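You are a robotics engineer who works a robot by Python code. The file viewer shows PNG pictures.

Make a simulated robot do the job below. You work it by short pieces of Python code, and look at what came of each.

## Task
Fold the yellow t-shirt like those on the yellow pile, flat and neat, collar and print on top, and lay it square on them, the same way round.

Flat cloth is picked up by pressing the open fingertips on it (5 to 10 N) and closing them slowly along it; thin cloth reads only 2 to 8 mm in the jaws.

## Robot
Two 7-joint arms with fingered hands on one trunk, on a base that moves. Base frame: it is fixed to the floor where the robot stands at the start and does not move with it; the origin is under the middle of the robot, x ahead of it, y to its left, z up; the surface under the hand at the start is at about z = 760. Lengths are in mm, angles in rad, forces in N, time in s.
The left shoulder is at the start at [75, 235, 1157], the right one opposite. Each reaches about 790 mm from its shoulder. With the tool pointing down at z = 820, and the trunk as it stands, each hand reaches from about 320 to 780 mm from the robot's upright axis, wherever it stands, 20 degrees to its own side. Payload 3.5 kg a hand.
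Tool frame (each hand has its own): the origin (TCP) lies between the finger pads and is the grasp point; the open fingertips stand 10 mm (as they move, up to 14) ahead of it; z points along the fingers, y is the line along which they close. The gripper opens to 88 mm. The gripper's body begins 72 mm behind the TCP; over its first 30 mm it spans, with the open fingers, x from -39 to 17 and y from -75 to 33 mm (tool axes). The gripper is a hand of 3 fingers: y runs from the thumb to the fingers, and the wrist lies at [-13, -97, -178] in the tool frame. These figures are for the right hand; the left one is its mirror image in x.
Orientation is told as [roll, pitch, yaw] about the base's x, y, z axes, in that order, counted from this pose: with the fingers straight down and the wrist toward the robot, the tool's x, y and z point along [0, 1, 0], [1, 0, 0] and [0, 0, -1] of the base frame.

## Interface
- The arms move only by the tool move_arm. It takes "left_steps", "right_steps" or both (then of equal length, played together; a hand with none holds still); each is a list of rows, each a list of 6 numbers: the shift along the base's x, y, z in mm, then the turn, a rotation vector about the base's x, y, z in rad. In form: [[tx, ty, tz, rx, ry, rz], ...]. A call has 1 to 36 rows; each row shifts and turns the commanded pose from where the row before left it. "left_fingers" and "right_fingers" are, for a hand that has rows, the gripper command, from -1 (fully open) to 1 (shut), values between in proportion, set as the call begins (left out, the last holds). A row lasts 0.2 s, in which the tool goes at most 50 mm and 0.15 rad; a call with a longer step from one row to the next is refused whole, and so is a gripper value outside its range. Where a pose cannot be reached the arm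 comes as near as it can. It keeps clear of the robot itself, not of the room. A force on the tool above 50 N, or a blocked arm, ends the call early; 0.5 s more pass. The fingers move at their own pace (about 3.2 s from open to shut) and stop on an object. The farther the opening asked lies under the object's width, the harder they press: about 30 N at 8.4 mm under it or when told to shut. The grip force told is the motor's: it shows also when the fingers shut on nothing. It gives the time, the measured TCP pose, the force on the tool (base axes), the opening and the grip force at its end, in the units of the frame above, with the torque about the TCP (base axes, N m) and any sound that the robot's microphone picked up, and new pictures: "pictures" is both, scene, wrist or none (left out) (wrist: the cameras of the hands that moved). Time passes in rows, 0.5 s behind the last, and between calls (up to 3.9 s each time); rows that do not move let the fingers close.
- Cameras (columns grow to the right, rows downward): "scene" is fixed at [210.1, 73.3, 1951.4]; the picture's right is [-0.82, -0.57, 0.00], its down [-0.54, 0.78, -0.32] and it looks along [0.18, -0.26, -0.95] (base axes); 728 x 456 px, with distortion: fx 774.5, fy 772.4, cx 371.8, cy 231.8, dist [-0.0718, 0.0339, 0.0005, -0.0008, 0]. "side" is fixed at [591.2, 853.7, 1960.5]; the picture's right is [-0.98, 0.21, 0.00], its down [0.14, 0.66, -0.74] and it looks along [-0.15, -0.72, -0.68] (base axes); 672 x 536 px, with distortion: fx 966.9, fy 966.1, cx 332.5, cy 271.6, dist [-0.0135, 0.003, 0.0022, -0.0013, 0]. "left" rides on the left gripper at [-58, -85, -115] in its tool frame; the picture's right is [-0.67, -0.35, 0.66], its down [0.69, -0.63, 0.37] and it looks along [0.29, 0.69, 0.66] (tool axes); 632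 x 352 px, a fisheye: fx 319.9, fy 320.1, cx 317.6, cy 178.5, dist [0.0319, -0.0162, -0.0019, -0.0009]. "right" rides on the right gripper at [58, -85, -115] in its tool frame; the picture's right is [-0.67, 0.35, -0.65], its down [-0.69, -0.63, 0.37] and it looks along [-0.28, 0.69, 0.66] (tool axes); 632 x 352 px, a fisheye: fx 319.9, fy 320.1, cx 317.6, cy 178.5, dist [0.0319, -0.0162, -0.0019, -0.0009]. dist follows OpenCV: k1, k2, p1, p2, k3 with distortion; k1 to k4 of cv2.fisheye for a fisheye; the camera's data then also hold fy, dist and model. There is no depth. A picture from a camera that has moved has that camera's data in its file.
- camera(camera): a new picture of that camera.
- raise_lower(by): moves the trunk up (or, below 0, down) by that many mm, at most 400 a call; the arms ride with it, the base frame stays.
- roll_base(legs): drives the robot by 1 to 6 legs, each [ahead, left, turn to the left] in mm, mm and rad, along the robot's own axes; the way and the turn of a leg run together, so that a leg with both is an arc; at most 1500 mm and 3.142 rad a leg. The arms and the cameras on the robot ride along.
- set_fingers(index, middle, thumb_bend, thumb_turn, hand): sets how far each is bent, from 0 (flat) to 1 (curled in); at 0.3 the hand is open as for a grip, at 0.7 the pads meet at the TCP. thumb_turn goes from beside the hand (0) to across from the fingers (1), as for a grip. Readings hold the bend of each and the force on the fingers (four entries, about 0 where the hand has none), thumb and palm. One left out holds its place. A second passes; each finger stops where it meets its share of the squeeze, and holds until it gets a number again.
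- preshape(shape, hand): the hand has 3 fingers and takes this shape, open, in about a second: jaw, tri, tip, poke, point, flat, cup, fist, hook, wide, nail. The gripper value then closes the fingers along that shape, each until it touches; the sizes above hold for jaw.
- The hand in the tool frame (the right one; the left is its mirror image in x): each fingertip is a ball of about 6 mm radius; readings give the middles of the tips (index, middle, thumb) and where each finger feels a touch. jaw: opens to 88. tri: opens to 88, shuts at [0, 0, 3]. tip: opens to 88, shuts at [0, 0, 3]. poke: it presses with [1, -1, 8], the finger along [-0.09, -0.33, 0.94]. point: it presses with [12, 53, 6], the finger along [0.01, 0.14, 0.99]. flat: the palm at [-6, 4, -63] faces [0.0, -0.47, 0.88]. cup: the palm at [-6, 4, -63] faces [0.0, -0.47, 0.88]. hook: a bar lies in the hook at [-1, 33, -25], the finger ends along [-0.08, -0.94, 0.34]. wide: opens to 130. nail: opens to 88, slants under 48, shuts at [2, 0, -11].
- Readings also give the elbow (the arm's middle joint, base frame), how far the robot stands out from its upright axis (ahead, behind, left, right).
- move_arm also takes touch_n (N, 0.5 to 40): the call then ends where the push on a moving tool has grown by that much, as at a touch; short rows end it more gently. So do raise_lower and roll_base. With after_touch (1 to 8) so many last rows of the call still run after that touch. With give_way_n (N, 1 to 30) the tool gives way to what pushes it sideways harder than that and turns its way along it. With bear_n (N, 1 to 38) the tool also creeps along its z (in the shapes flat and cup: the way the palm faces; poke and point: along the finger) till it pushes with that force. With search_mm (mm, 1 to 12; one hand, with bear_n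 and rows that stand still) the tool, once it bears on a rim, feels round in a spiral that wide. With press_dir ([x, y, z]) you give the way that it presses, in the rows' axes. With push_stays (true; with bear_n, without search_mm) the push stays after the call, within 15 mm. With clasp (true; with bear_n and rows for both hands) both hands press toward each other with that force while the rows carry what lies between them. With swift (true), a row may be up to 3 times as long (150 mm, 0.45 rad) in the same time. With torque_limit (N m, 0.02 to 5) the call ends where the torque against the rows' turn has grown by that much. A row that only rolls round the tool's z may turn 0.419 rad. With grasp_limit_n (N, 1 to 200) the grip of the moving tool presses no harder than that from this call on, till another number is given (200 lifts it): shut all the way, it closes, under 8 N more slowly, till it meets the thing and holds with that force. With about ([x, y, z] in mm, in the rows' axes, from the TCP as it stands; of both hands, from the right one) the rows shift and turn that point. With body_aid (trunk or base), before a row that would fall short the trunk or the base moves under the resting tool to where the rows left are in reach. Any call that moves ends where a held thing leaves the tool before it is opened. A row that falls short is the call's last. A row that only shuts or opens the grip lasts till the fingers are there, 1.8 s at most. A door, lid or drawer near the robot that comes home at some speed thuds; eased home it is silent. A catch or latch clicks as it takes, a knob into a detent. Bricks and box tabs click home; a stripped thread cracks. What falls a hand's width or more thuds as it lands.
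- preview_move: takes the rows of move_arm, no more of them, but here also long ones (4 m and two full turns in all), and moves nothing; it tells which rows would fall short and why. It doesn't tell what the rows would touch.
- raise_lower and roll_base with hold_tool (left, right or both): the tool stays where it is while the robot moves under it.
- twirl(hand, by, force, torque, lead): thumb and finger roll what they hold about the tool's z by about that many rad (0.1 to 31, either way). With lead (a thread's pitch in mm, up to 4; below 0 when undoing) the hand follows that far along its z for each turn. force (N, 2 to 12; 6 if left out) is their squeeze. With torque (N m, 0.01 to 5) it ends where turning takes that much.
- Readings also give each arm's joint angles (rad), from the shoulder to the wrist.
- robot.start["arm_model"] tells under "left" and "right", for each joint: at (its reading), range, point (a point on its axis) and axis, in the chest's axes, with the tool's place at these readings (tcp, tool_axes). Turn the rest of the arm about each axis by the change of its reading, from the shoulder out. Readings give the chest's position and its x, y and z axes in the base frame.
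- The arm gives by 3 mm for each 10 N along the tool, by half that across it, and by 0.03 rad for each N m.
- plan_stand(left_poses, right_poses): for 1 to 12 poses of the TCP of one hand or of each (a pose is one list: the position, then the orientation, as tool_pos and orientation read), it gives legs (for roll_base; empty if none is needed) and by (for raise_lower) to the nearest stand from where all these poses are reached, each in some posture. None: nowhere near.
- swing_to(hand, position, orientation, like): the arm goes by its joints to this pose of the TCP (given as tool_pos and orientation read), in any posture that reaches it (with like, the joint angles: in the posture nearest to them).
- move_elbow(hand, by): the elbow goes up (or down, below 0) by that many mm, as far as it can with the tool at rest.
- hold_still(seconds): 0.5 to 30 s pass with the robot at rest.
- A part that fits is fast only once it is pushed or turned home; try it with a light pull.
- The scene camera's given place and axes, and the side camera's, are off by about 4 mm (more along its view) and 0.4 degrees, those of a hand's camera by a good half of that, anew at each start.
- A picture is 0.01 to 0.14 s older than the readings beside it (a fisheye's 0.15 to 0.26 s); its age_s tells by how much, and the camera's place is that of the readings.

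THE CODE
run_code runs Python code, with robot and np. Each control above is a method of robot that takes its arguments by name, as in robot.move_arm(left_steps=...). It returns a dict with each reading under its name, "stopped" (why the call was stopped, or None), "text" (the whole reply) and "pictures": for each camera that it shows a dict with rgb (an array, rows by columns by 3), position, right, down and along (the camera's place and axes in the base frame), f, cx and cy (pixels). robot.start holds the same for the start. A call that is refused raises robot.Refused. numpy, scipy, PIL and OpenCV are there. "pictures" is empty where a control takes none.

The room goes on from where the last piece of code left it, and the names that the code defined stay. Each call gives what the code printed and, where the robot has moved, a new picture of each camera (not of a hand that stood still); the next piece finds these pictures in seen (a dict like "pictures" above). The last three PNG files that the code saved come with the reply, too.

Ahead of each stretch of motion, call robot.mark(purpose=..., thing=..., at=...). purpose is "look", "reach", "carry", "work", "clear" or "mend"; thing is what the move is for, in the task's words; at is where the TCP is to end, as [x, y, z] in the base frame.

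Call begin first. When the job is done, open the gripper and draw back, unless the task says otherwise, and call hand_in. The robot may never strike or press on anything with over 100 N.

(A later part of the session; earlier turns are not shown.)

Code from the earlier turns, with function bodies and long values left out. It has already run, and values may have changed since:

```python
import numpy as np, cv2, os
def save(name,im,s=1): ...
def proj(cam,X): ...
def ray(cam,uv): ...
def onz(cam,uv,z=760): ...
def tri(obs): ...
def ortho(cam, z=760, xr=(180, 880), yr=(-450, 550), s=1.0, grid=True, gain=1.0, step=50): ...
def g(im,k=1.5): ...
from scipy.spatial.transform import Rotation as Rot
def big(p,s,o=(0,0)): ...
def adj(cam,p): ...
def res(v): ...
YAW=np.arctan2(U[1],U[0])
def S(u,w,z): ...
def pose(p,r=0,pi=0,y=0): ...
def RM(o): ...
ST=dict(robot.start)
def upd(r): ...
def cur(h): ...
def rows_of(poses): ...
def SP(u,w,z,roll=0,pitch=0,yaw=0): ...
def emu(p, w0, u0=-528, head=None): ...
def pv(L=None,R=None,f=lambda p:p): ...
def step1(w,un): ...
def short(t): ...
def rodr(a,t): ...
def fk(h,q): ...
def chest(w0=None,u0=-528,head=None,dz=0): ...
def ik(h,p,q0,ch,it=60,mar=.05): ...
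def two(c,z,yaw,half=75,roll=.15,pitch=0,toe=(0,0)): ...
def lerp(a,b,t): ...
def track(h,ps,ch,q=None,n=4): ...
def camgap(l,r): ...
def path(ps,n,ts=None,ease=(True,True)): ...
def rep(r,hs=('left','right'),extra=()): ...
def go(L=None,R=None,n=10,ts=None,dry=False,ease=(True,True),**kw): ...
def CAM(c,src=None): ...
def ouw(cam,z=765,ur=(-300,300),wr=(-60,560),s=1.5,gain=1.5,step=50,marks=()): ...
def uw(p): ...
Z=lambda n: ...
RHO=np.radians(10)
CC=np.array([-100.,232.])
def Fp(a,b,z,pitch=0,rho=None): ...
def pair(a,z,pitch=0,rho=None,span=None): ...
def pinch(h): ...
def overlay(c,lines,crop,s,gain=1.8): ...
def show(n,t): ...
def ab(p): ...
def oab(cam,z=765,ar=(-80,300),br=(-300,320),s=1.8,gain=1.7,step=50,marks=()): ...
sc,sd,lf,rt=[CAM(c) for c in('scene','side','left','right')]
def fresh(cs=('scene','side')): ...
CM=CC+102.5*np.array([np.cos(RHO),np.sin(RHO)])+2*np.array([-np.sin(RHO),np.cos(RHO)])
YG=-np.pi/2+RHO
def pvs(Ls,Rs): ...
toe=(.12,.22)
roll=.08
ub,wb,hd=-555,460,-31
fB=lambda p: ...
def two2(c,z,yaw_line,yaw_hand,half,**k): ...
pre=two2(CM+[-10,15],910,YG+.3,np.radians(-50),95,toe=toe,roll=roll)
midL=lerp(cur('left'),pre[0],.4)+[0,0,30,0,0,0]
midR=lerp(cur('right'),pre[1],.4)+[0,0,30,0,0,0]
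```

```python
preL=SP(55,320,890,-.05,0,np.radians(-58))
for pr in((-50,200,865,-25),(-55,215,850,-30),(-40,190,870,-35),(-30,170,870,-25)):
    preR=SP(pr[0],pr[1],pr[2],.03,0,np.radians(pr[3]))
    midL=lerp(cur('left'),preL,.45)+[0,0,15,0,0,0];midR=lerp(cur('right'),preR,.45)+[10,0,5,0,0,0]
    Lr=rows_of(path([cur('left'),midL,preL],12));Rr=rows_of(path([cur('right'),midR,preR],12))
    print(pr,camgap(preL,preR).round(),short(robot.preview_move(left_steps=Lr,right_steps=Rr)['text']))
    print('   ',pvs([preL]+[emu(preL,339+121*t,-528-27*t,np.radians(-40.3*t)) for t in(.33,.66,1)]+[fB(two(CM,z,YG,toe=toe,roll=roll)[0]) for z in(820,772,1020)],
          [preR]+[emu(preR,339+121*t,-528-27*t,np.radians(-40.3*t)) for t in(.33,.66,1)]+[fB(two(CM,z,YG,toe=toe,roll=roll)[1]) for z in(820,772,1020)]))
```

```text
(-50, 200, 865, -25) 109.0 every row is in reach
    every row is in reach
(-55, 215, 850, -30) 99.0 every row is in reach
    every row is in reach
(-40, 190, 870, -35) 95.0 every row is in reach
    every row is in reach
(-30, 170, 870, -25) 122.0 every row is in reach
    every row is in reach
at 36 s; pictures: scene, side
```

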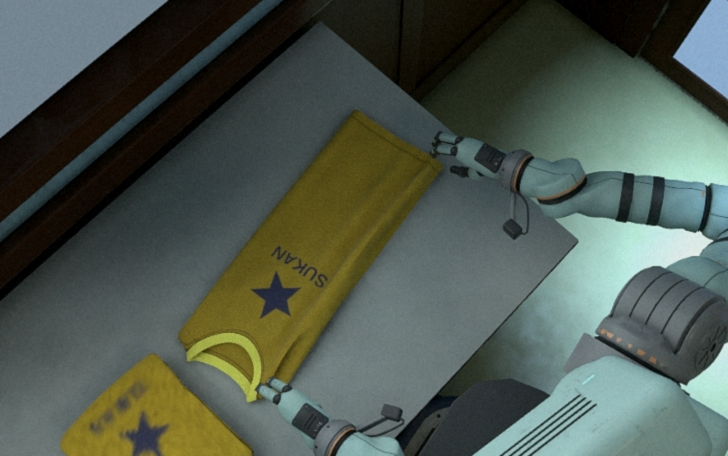

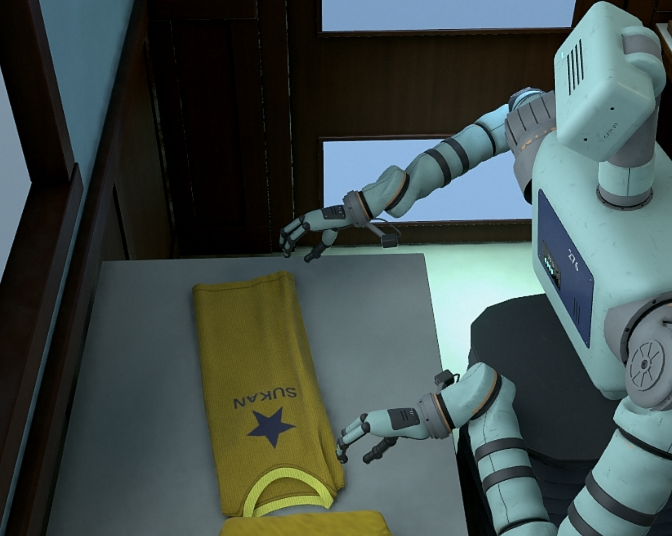

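```python
preR=SP(-50,200,865,.03,0,np.radians(-25))
midL=lerp(cur('left'),preL,.45)+[0,0,15,0,0,0];midR=lerp(cur('right'),preR,.45)+[10,0,5,0,0,0]
robot.mark(purpose='reach',thing='yellow t-shirt, both side edges at the mid-line',at=two(CM,775,YG)[0][:3].tolist())
r=go([midL,preL],[midR,preR],n=13,left_fingers=-.18,right_fingers=-.18)
def leg_to(u,w,hdeg):
    x,y,h=ST['robot x, y, heading'];d=S(u,w,0)[:2]-[x,y];th=YAW+np.radians(hdeg)-h
    a=-h-th/2;v=np.array([[np.cos(a),-np.sin(a)],[np.sin(a),np.cos(a)]])@d/np.sinc(th/2/np.pi)
    return [float(v[0]),float(v[1]),float(th)]
lg=leg_to(-555,460,-31);print(lg,ST['left_elbow'],ST['right_elbow'])
if r['stopped'] is None:
    r=robot.roll_base(legs=[lg],hold_tool='both');rep(r,extra=('elbow','joint angles'))
    print(ST['robot x, y, heading'],uw(ST['robot x, y, heading']),np.degrees(ST['robot x, y, heading'][2]-YAW))
```

```text
t 39.3 stopped None
left uw [ 55.6 319.7] ('tool_pos', [566.7, -114.8, 889.8]) ('orientation', [-0.051, -0.007, -1.176]) ('wrist_force', [0.7, 0.4, 0.4]) ('width', 50.8) ('grasp_force', 0.1) ('fingertips', [[-5.0, 31.2, 3.9], [8.8, 31.0, 3.3], [-0.9, -31.5, 2.5]])
right uw [-50.4 200.3] ('tool_pos', [442.6, -215.2, 865.5]) ('orientation', [0.024, 0.005, -0.6]) ('wrist_force', [0.8, -1.6, 0.8]) ('width', 50.5) ('grasp_force', 0.1) ('fingertips', [[5.5, 30.9, 2.0], [-9.6, 31.5, 2.9], [0.1, -33.4, 2.4]])
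left joints allow a turn about the tool's z of: [0.524, -1.745]
right joints allow a turn about the tool's z of: [0.524, -5.934]
[-50.561128374103546, 116.02435329830365, -0.7030661889349357] [370.0, 211.0, 1097.0] [157.0, -273.0, 858.0]
t 45.8 stopped None
left uw [ 55.8 311.7] ('tool_pos', [565.6, -122.7, 889.8]) ('orientation', [-0.054, -0.005, -1.192]) ('wrist_force', [0.1, -1.3, -0.9]) ('width', 50.8) ('grasp_force', 0.1) ('elbow', [507.0, 255.0, 1135.0]) ('joint angles', [1.34, 1.096, -1.325, 1.621, 1.489, -0.841, 0.712])
right uw [-52.4 193.7] ('tool_pos', [439.6, -221.4, 865.2]) ('orientation', [0.021, 0.002, -0.621]) ('wrist_force', [0.9, -2.1, 1.5]) ('width', 50.5) ('grasp_force', 0.0) ('elbow', [81.0, -233.0, 954.0]) ('joint angles', [0.977, 0.113, -0.632, 1.464, 0.752, -1.848, 1.395])

[-8.0, 128.3, -0.717] [-551.053838    465.65266239] -31.683757007534705
at 46 s; pictures: scene, right, left, side
```

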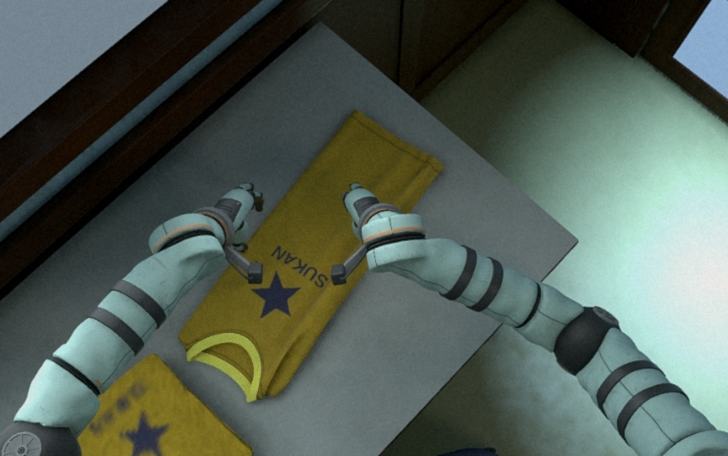

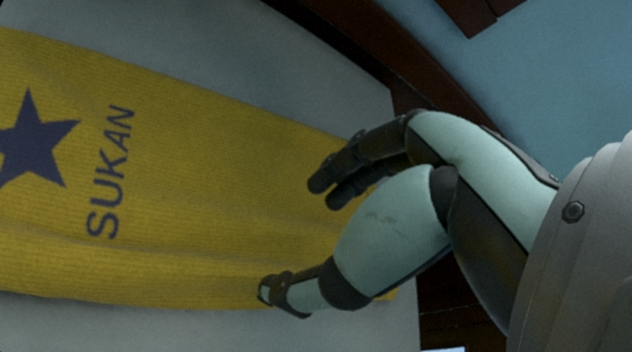

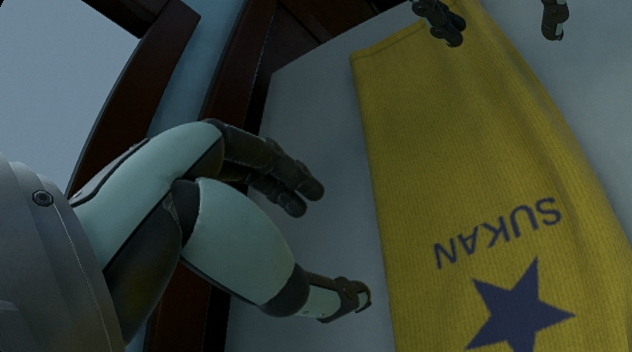

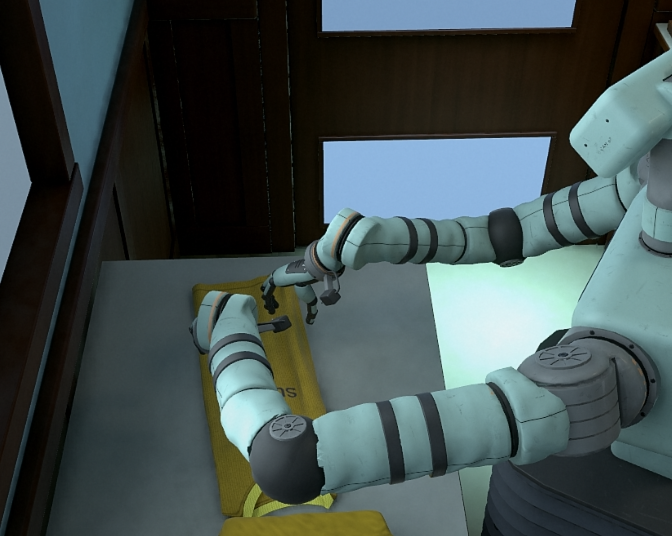

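```python
sc,sd,lf,rt=[CAM(c) for c in('scene','side','left','right')]
save('a.png',np.hstack([oab(c,775,ar=(-20,220),br=(-90,130),s=2.2,step=20) for c in(sc,lf,rt)]))
for h,cam,pts in(('star a',0,0),):
    pass
t=tri([(lf,(537,257)),(rt,(66,187)),(sc,(300,289))]);print('star lower near tip',t,ab(t[0]))
t=tri([(lf,(471,281)),(rt,(81,120)),(sc,(277,271))]);print('star lower far tip',t,ab(t[0]))
hv=two(CM,803,YG,half=74,toe=toe,roll=roll)
go([hv[0]],[hv[1]],n=9,dry=True)
```

```text
star lower near tip (array([ 477.98590722, -107.10872637,  774.37923268]), [1.8, 0.9, 2.5]) [79.85489112 67.92003095]
star lower far tip (array([ 525.47236981, -107.22506259,  778.63487082]), [2.0, 0.5, 2.5]) [127.33750296  67.30420956]
{'left_steps': (np.float64(13.5), np.float64(0.066)), 'right_steps': (np.float64(10.7), np.float64(0.097))}
every row is in reach
left fingertips at the last pose, as now bent (base frame): [[565.0, -203.0, 800.0], [579.0, -205.0, 799.0], [577.0, -141.0, 800.0]]
right fingertips at the last pose, as now bent (base frame): [[438.0, -203.0, 800.0], [425.0, -207.0, 799.0], [418.0, -142.0, 800.0]]
at 46 s; pictures: scene, side, a.png
```

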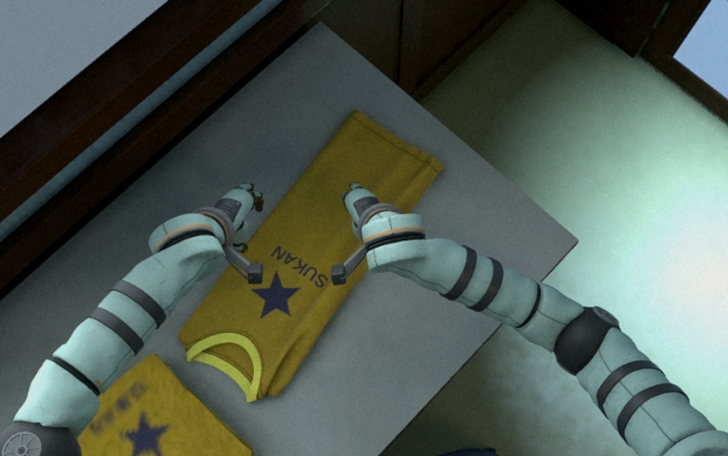

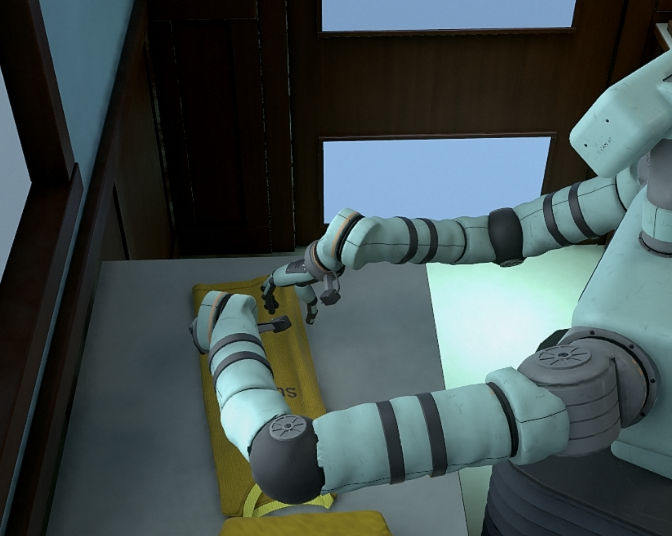

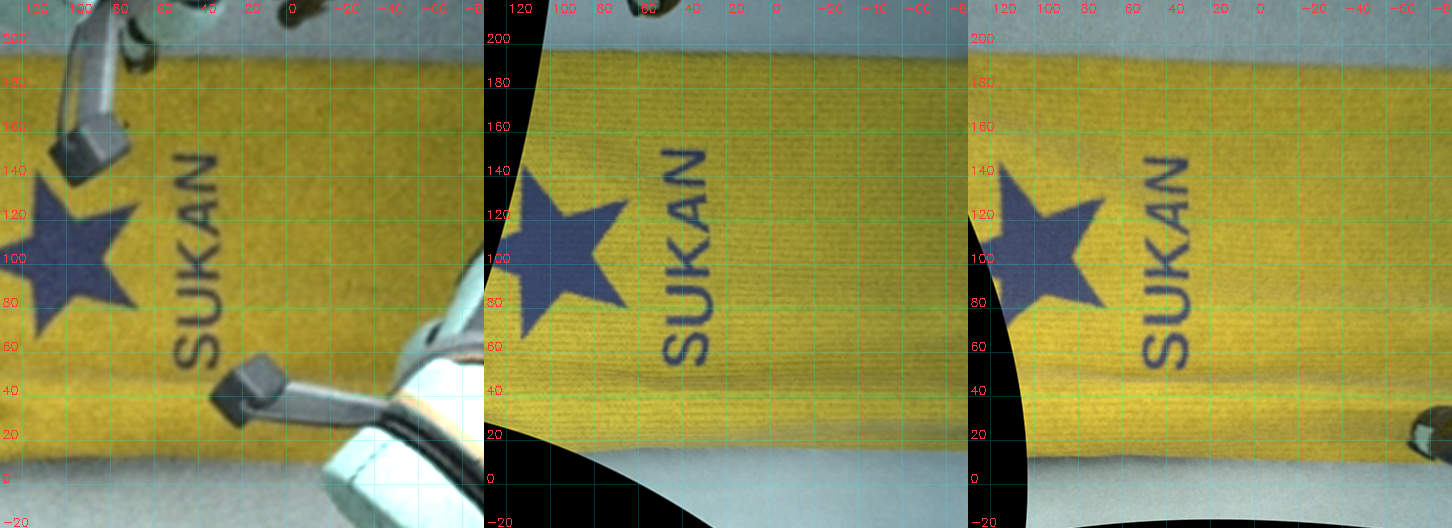

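```python
toe=(.12,.17);HALF=72
CM=CC+103*np.array([np.cos(RHO),np.sin(RHO)])+1*np.array([-np.sin(RHO),np.cos(RHO)])
hv=two(CM,812,YG,half=HALF,toe=toe,roll=roll);dn=two(CM,774,YG,half=HALF,toe=toe,roll=roll)
Lr=rows_of(path([cur('left'),hv[0]],8,ease=(True,False)))+rows_of(path([hv[0],dn[0]],6,ease=(False,True)))+Z(2)
Rr=rows_of(path([cur('right'),hv[1]],8,ease=(True,False)))+rows_of(path([hv[1],dn[1]],6,ease=(False,True)))+Z(2)
t=robot.preview_move(left_steps=Lr,right_steps=Rr)['text'];print(t,camgap(*dn))
if 'every row' in t:
    r=robot.move_arm(left_steps=Lr,right_steps=Rr);rep(r,extra=('mean force','fingertips','elbow'))
```

```text
every row is in reach
left fingertips at the last pose, as now bent (base frame): [[563.0, -204.0, 771.0], [577.0, -206.0, 771.0], [575.0, -142.0, 771.0]]
right fingertips at the last pose, as now bent (base frame): [[439.0, -205.0, 771.0], [426.0, -209.0, 770.0], [423.0, -143.0, 772.0]] 72.38019724428499
t 50.1 stopped None
left uw [ 70.6 262.4] ('tool_pos', [572.1, -173.7, 774.5]) ('orientation', [-0.08, -0.005, -1.679]) ('wrist_force', [1.6, -0.8, -0.1]) ('width', 50.3) ('grasp_force', 0.2) ('mean force', [0.44, -0.77, 0.56]) ('fingertips', [[-5.0, 31.2, 3.9], [10.5, 31.9, 3.4], [0.1, -32.8, 1.9]]) ('elbow', [469.0, 159.0, 1039.0])
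right uw [-69.6 238.4] ('tool_pos', [429.9, -174.5, 774.3]) ('orientation', [0.079, 0.0, -1.391]) ('wrist_force', [2.0, -0.7, 4.1]) ('width', 50.5) ('grasp_force', 0.1) ('mean force', [2.01, -0.84, 4.04]) ('fingertips', [[4.4, 31.7, 2.9], [-9.6, 31.5, 2.9], [0.1, -33.4, 2.4]]) ('elbow', [119.0, -194.0, 973.0])
left joints allow a turn about the tool's z of: [0.175, -0.349]
right joints allow a turn about the tool's z of: [0.524, -1.745]
at 50 s; pictures: scene, right, left, side
```

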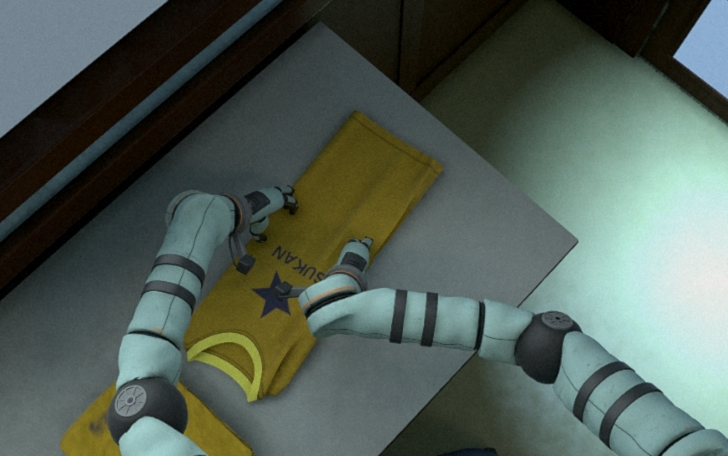

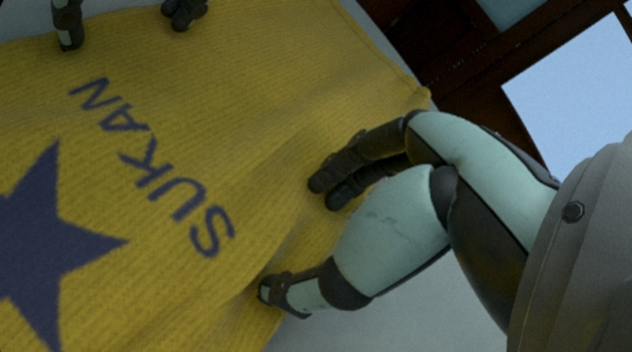

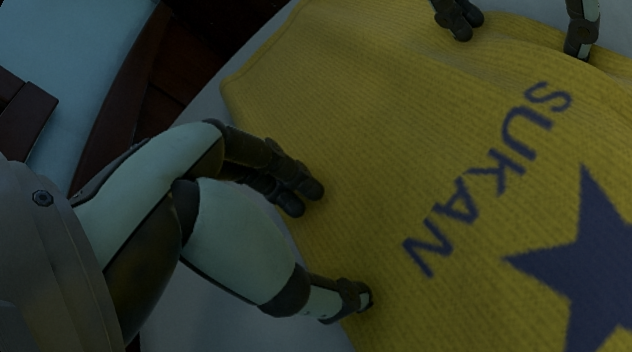

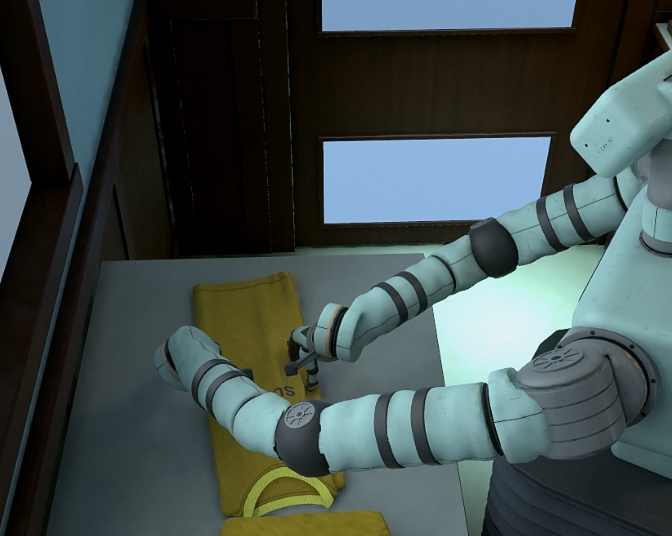

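```python
r=robot.move_arm(left_steps=[[0,0,-2,0,0,0]]+Z(4),right_steps=[[0,0,-2,0,0,0]]+Z(4),bear_n=7)
rep(r,extra=('mean force','fingertips'))
```

```text
t 51.6 stopped None
left uw [ 70.6 261.7] ('tool_pos', [572.0, -174.4, 773.1]) ('orientation', [-0.077, -0.009, -1.679]) ('wrist_force', [1.2, 0.3, 8.0]) ('width', 52.0) ('grasp_force', 0.1) ('mean force', [1.47, 0.79, 8.03]) ('fingertips', [[-5.7, 32.1, 2.9], [9.1, 31.6, 2.8], [0.4, -33.1, 2.5]])
right uw [-69.7 238.5] ('tool_pos', [429.8, -174.4, 773.3]) ('orientation', [0.08, -0.002, -1.391]) ('wrist_force', [0.5, -3.5, 6.5]) ('width', 42.8) ('grasp_force', 6.5) ('mean force', [0.93, -1.55, 7.33]) ('fingertips', [[5.1, 29.1, 3.5], [-9.1, 28.3, 2.5], [1.1, -24.2, 1.9]])
left joints allow a turn about the tool's z of: [0.175, -0.349]
right joints allow a turn about the tool's z of: [0.524, -1.745]
at 52 s; pictures: scene, right, side
```

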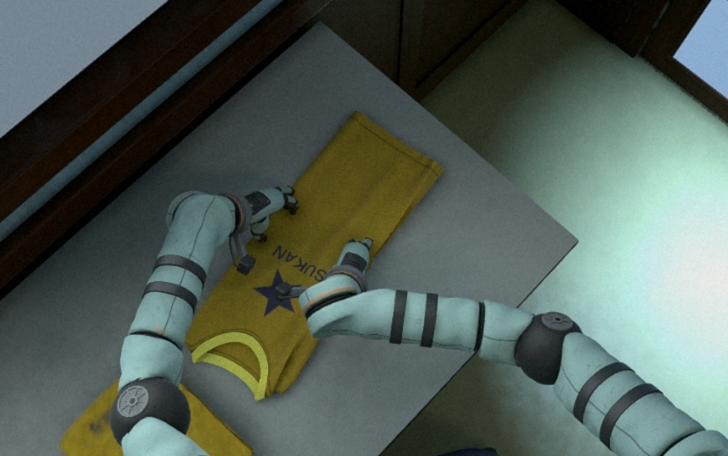

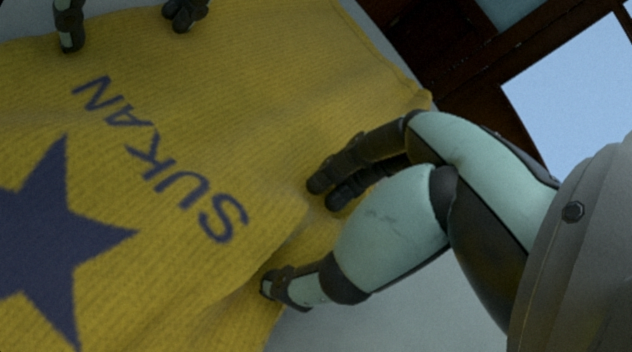

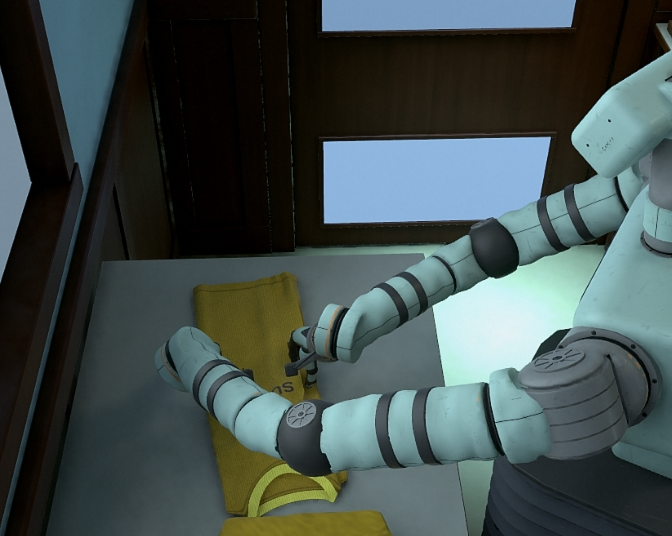

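```python
r=robot.move_arm(left_steps=Z(10),right_steps=Z(10),left_fingers=1,right_fingers=1,bear_n=7)
rep(r,extra=('mean force','fingertips'))
```

```text
t 56.7 stopped None
left uw [ 70.6 261.6] ('tool_pos', [572.0, -174.5, 773.5]) ('orientation', [-0.077, -0.005, -1.679]) ('wrist_force', [-1.8, 1.4, 8.9]) ('width', 0.0) ('grasp_force', 29.8) ('mean force', [-1.05, 1.18, 6.7]) ('fingertips', [[-4.0, 0.3, 3.2], [9.6, -0.6, 3.3], [0.2, -13.6, 3.5]])
right uw [-69.9 238.7] ('tool_pos', [429.6, -174.2, 774.4]) ('orientation', [0.08, 0.0, -1.391]) ('wrist_force', [-0.7, -1.0, 6.4]) ('width', 4.9) ('grasp_force', 30.3) ('mean force', [-0.08, -0.97, 7.64]) ('fingertips', [[5.8, 11.8, 4.1], [-6.9, 9.7, 4.9], [3.7, -1.3, -0.7]])
left joints allow a turn about the tool's z of: [0.175, -0.349]
right joints allow a turn about the tool's z of: [0.524, -1.745]
at 57 s; pictures: scene, right, left, side
```

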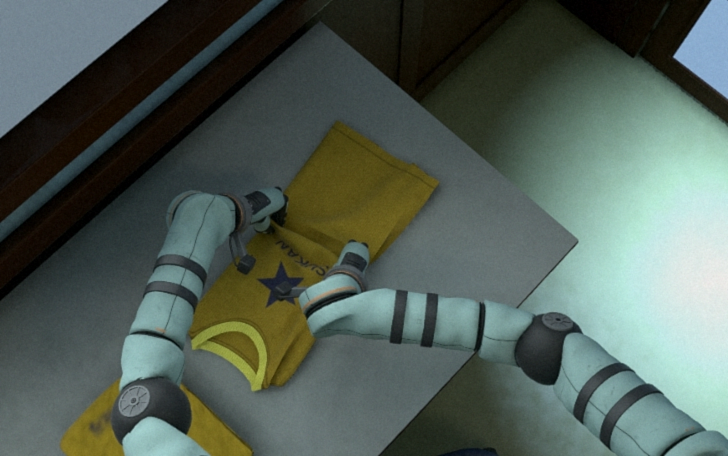

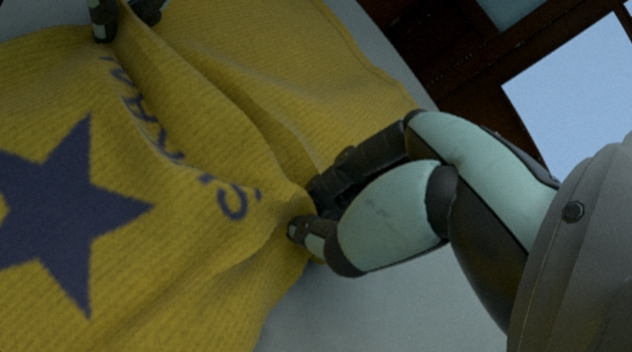

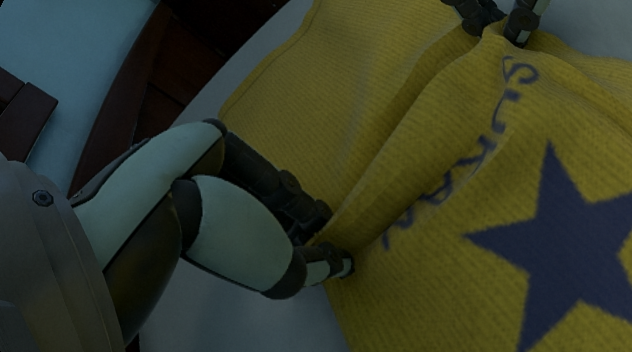

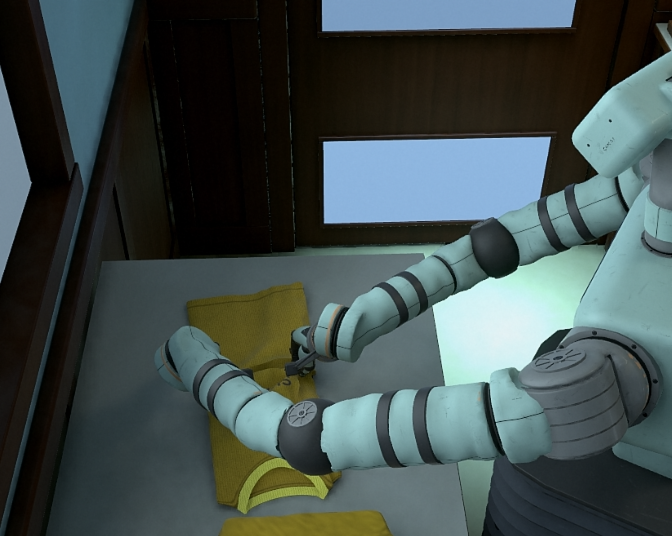

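```python
robot.mark(purpose='work',thing='yellow t-shirt: fold in half at the mid-line',at=two(CM,1020,YG)[0][:3].tolist())
HALF=74.5
up=two(CM,885,YG,half=HALF,toe=toe,roll=roll)
r=go([up[0]],[up[1]],n=8)
```

```text
t 59.4 stopped None
left uw [ 74.6 263.9] ('tool_pos', [576.3, -172.9, 880.6]) ('orientation', [-0.086, 0.002, -1.679]) ('wrist_force', [-0.9, -1.2, -0.7]) ('width', 0.0) ('grasp_force', 30.0) ('fingertips', [[-5.5, 1.5, 2.7], [9.2, 1.8, 4.1], [-0.9, -13.8, 2.9]])
right uw [-72.6 236.3] ('tool_pos', [426.6, -176.1, 882.9]) ('orientation', [0.079, 0.002, -1.391]) ('wrist_force', [1.8, -0.7, 1.5]) ('width', 4.8) ('grasp_force', 29.9) ('fingertips', [[5.8, 11.8, 4.1], [-6.9, 9.7, 4.9], [3.7, -1.3, -0.7]])
left joints allow a turn about the tool's z of: [0.524, -2.443]
right joints allow a turn about the tool's z of: [0.349, -3.316]
at 59 s; pictures: scene, right, left, side
```

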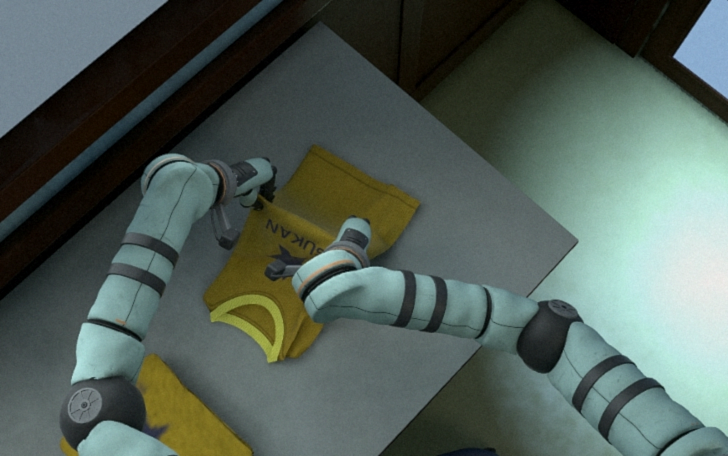

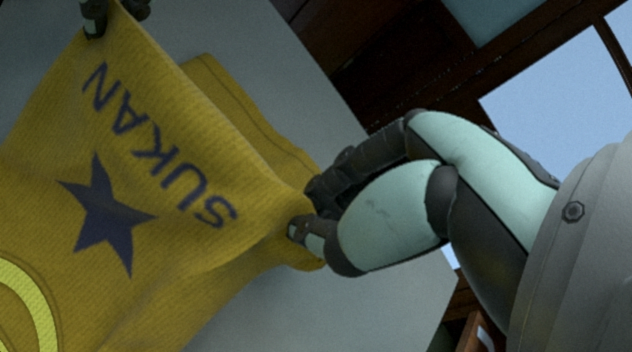

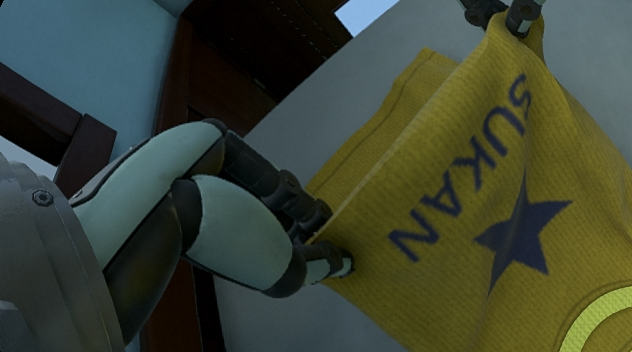

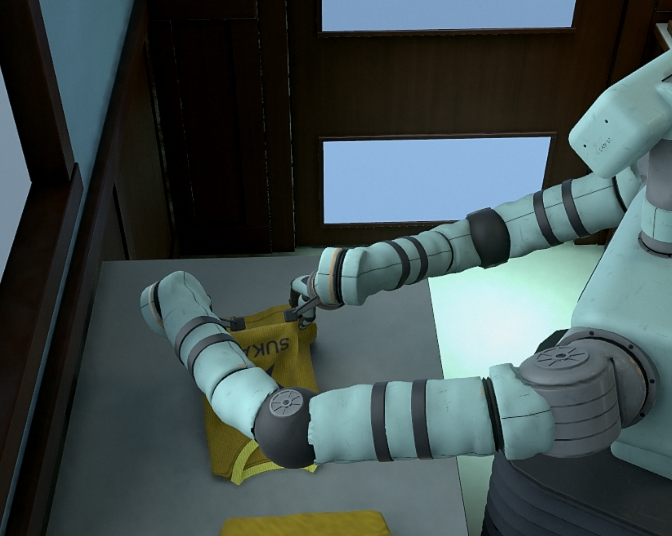

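```python
sc,sd,lf,rt=[CAM(c) for c in('scene','side','left','right')]
save('a.png',oab(sc,775,ar=(-40,260),br=(-220,260),s=2.6))
save('b.png',g(seen['right']['rgb'][0:352,0:400],2.0),3)
x,y,h=ST['robot x, y, heading'];uB,wB=uw([x,y]);hB=np.degrees(h-YAW);print(uB,wB,hB)
def toB(p,uc,wc,hc):
    # pose p wanted after the base has gone to stand C, as it must be at the present stand
    q=np.array(p,float);dth=np.radians(hB-hc)
    q[:3]=Rot.from_euler('z',dth).apply(q[:3]-S(uc,wc,0))+S(uB,wB,0);q[5]+=dth
    return q
PW=630.
for uc,wc,hc in((-551,466,8),(-535,470,8),(-535,500,6),(-535,500,10),(-535,540,4),(-545,520,6),(-530,570,2),(-530,440,10)):
    s1=[two(CM,1000,YG,half=HALF,toe=toe,roll=roll)]
    k=dict(half=HALF,toe=toe,roll=roll)
    s2=[two((-170,PW),1095,0,**k),two((-160,PW),1060,0,**k),two((-65,PW),950,0,pitch=.25,**k),two((40,PW),855,0,pitch=.55,**k),two((60,PW),890,0,pitch=.5,**k)]
    print(uc,wc,hc,pvs([s[0] for s in s1]+[toB(s[0],uc,wc,hc) for s in s2],[s[1] for s in s1]+[toB(s[1],uc,wc,hc) for s in s2]))
```

```text
-551.0538379993048 465.65266239011305 -31.683757007534705
-551 466 8 every row is in reach
-535 470 8 every row is in reach
-535 500 6 every row is in reach
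-535 500 10 every row is in reach
-535 540 4 every row is in reach
-545 520 6 every row is in reach
-530 570 2 left: row 2 (row 2: the arm would meet the other arm; short by 31.0 mm and 0.087 rad; another p
-530 440 10 every row is in reach
at 60 s; pictures: scene, side, a.png, b.png
```

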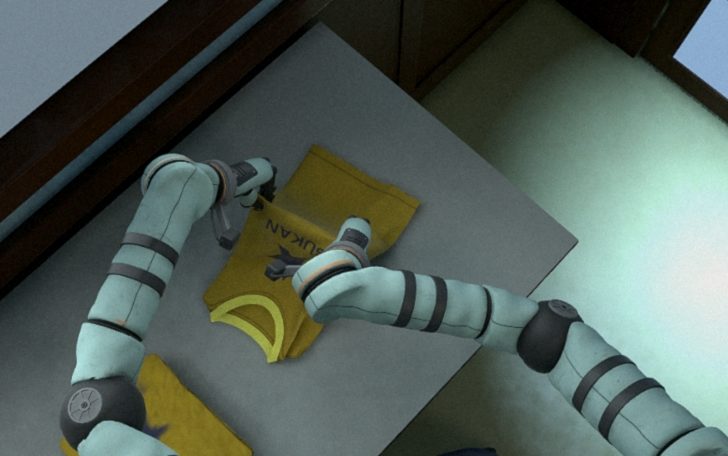

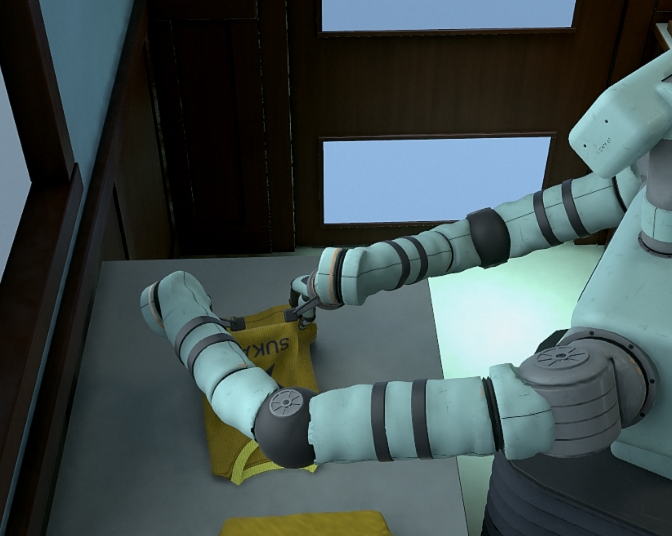

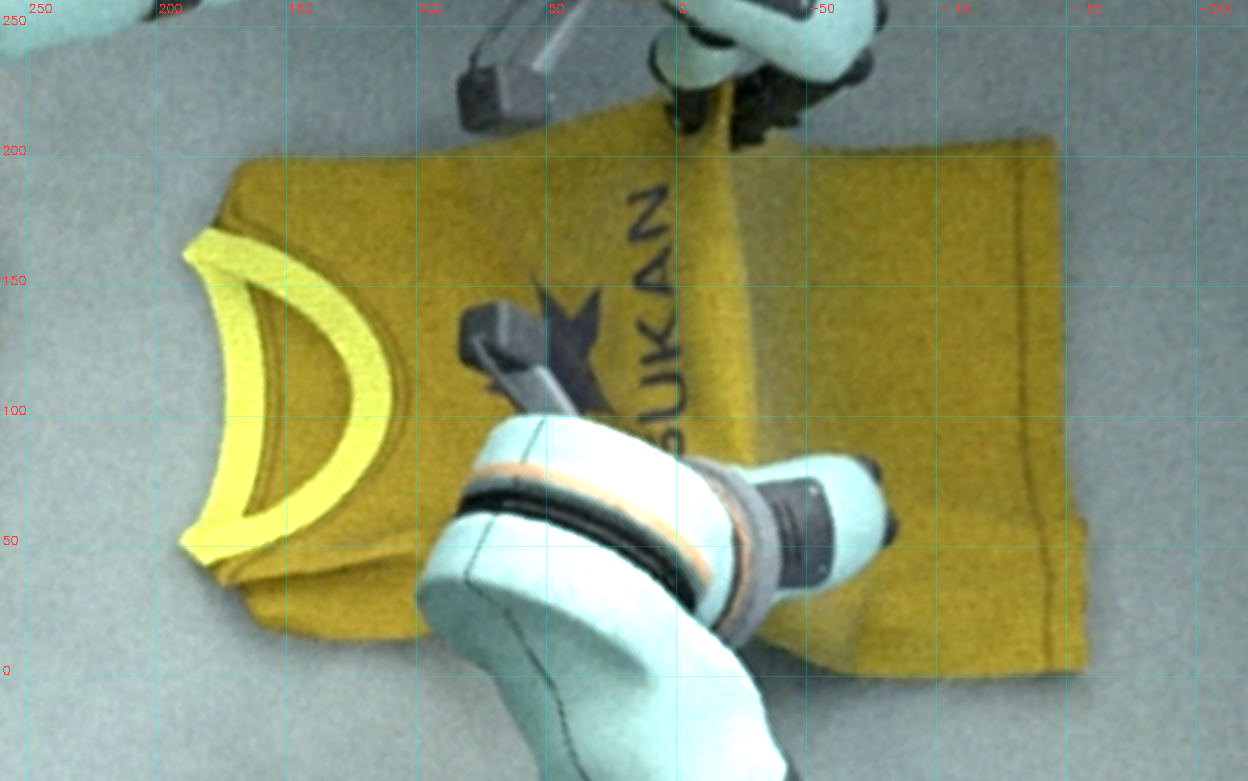

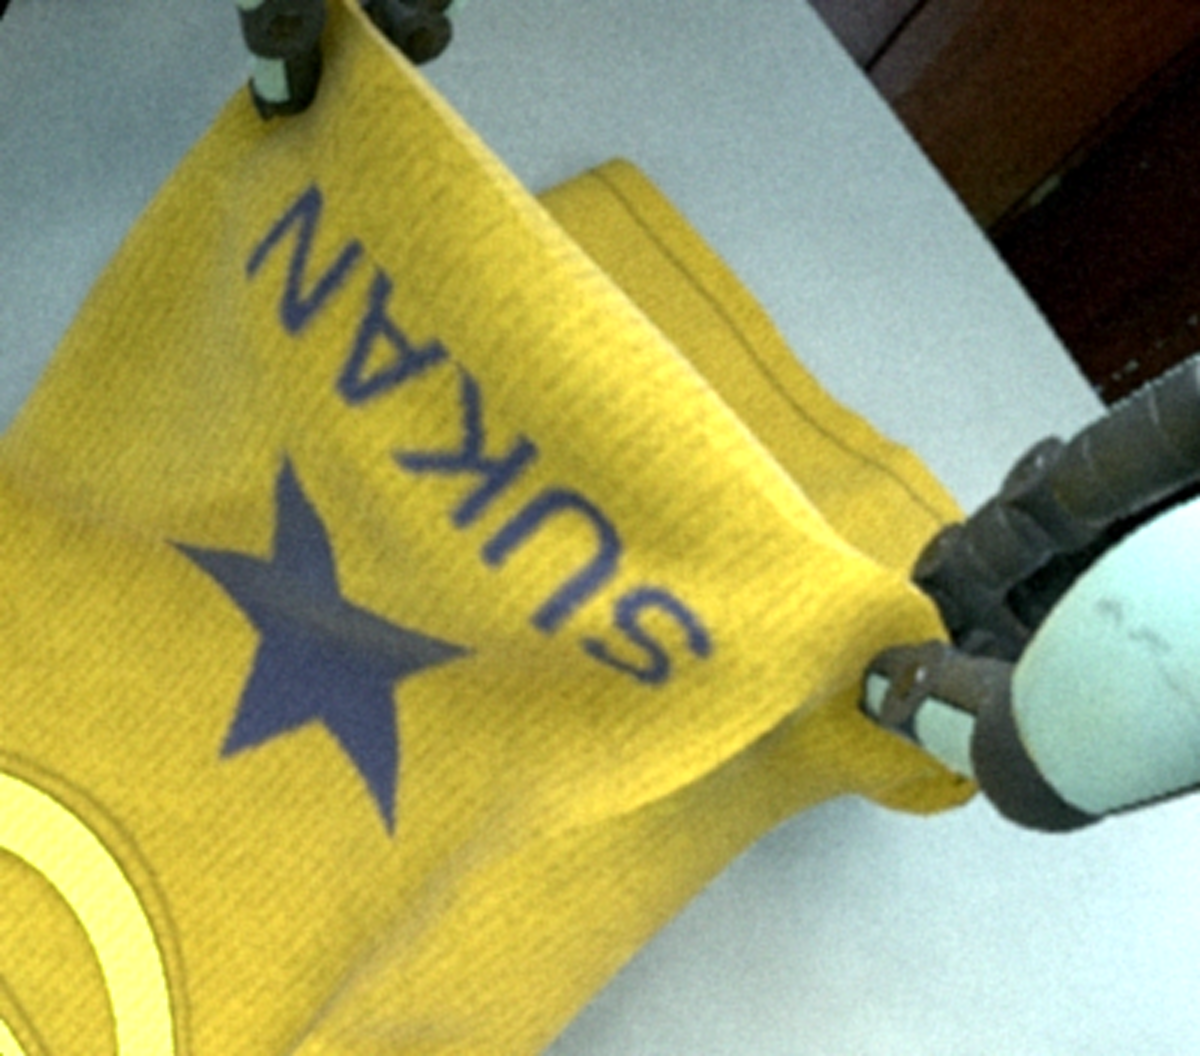

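```python
k=dict(half=HALF,toe=toe,roll=roll)
up=two(CM,1030,YG,**k)
go([up[0]],[up[1]],n=10,dry=True)
r=go([up[0]],[up[1]],n=10)
```

```text
{'left_steps': (np.float64(18.1), np.float64(0.001)), 'right_steps': (np.float64(17.9), np.float64(0.0))}
every row is in reach
left fingertips at the last pose, as now bent (base frame): [[570.0, -173.0, 1028.0], [586.0, -175.0, 1026.0], [577.0, -159.0, 1027.0]]
right fingertips at the last pose, as now bent (base frame): [[436.0, -185.0, 1026.0], [423.0, -185.0, 1025.0], [430.0, -173.0, 1031.0]]
t 62.1 stopped None
left uw [ 74.8 264.1] ('tool_pos', [576.6, -172.7, 1030.3]) ('orientation', [-0.08, 0.007, -1.686]) ('wrist_force', [-0.9, -1.0, -1.3]) ('width', 0.0) ('grasp_force', 30.3) ('fingertips', [[-5.5, 1.5, 2.7], [9.2, 1.8, 4.1], [-0.9, -13.8, 2.9]])
right uw [-71.6 238.4] ('tool_pos', [427.9, -174.2, 1029.6]) ('orientation', [0.079, -0.002, -1.388]) ('wrist_force', [0.4, -0.9, 0.1]) ('width', 4.8) ('grasp_force', 30.1) ('fingertips', [[5.8, 11.8, 4.1], [-6.9, 9.7, 4.9], [3.7, -1.3, -0.7]])
left joints allow a turn about the tool's z of: [0.524, -2.269]
right joints allow a turn about the tool's z of: [0.349, -3.316]
at 62 s; pictures: scene, right, left, side
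```

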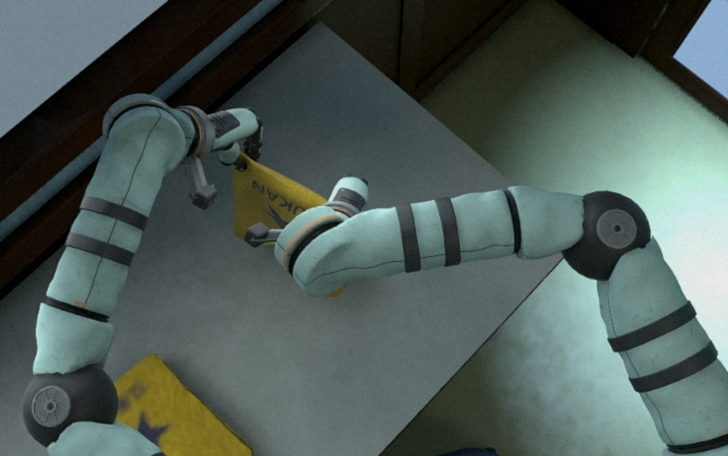

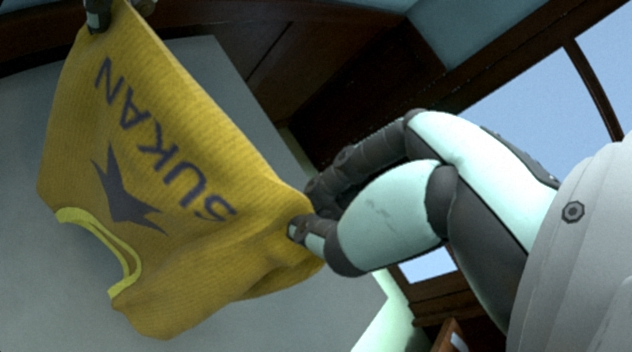

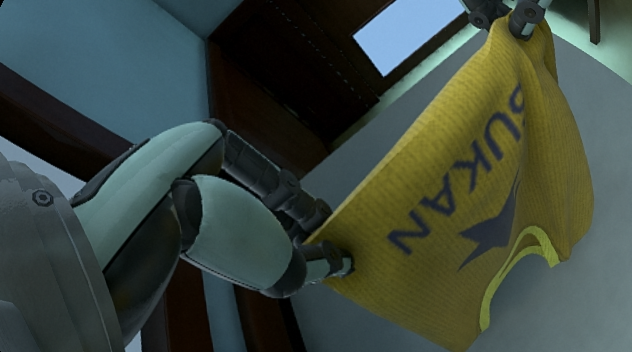

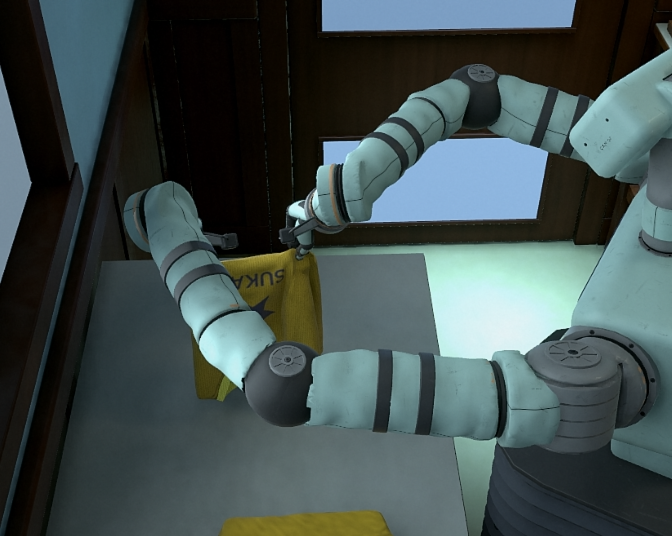

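```python
P8=dict(seen)
sc,sd,lf,rt=[CAM(c) for c in('scene','side','left','right')]
save('a.png',g(seen['side']['rgb'][230:430,170:350],2.0),5)
save('b.png',g(seen['right']['rgb'][0:352,0:350],1.8),3)
save('c.png',g(seen['left']['rgb'][0:352,290:632],2.0),3)
for n,o in(('collar far',[(rt,(57,217)),(lf,(485,330)),(sd,(220,400))]),('collar near',[(rt,(110,296)),(lf,(555,266))]),('far shoulder',[(rt,(37,190)),(sd,(197,398))]),('near shoulder',[(rt,(165,340)),(lf,(591,225))])):
    t=tri(o);print(n,t[0].round(),ab(t[0]).round(),t[1])
```

```text
collar far [ 573. -119.  804.] [175.  55.] [1.2, 2.1, 2.9]
collar near [ 478. -115.  786.] [80. 60.] [0.6, 0.6]
far shoulder [ 604. -115.  820.] [206.  59.] [0.1, 0.1]
near shoulder [ 401. -124.  741.] [ 3. 52.] [9.1, 9.1]
at 62 s; pictures: a.png, b.png, c.png
```

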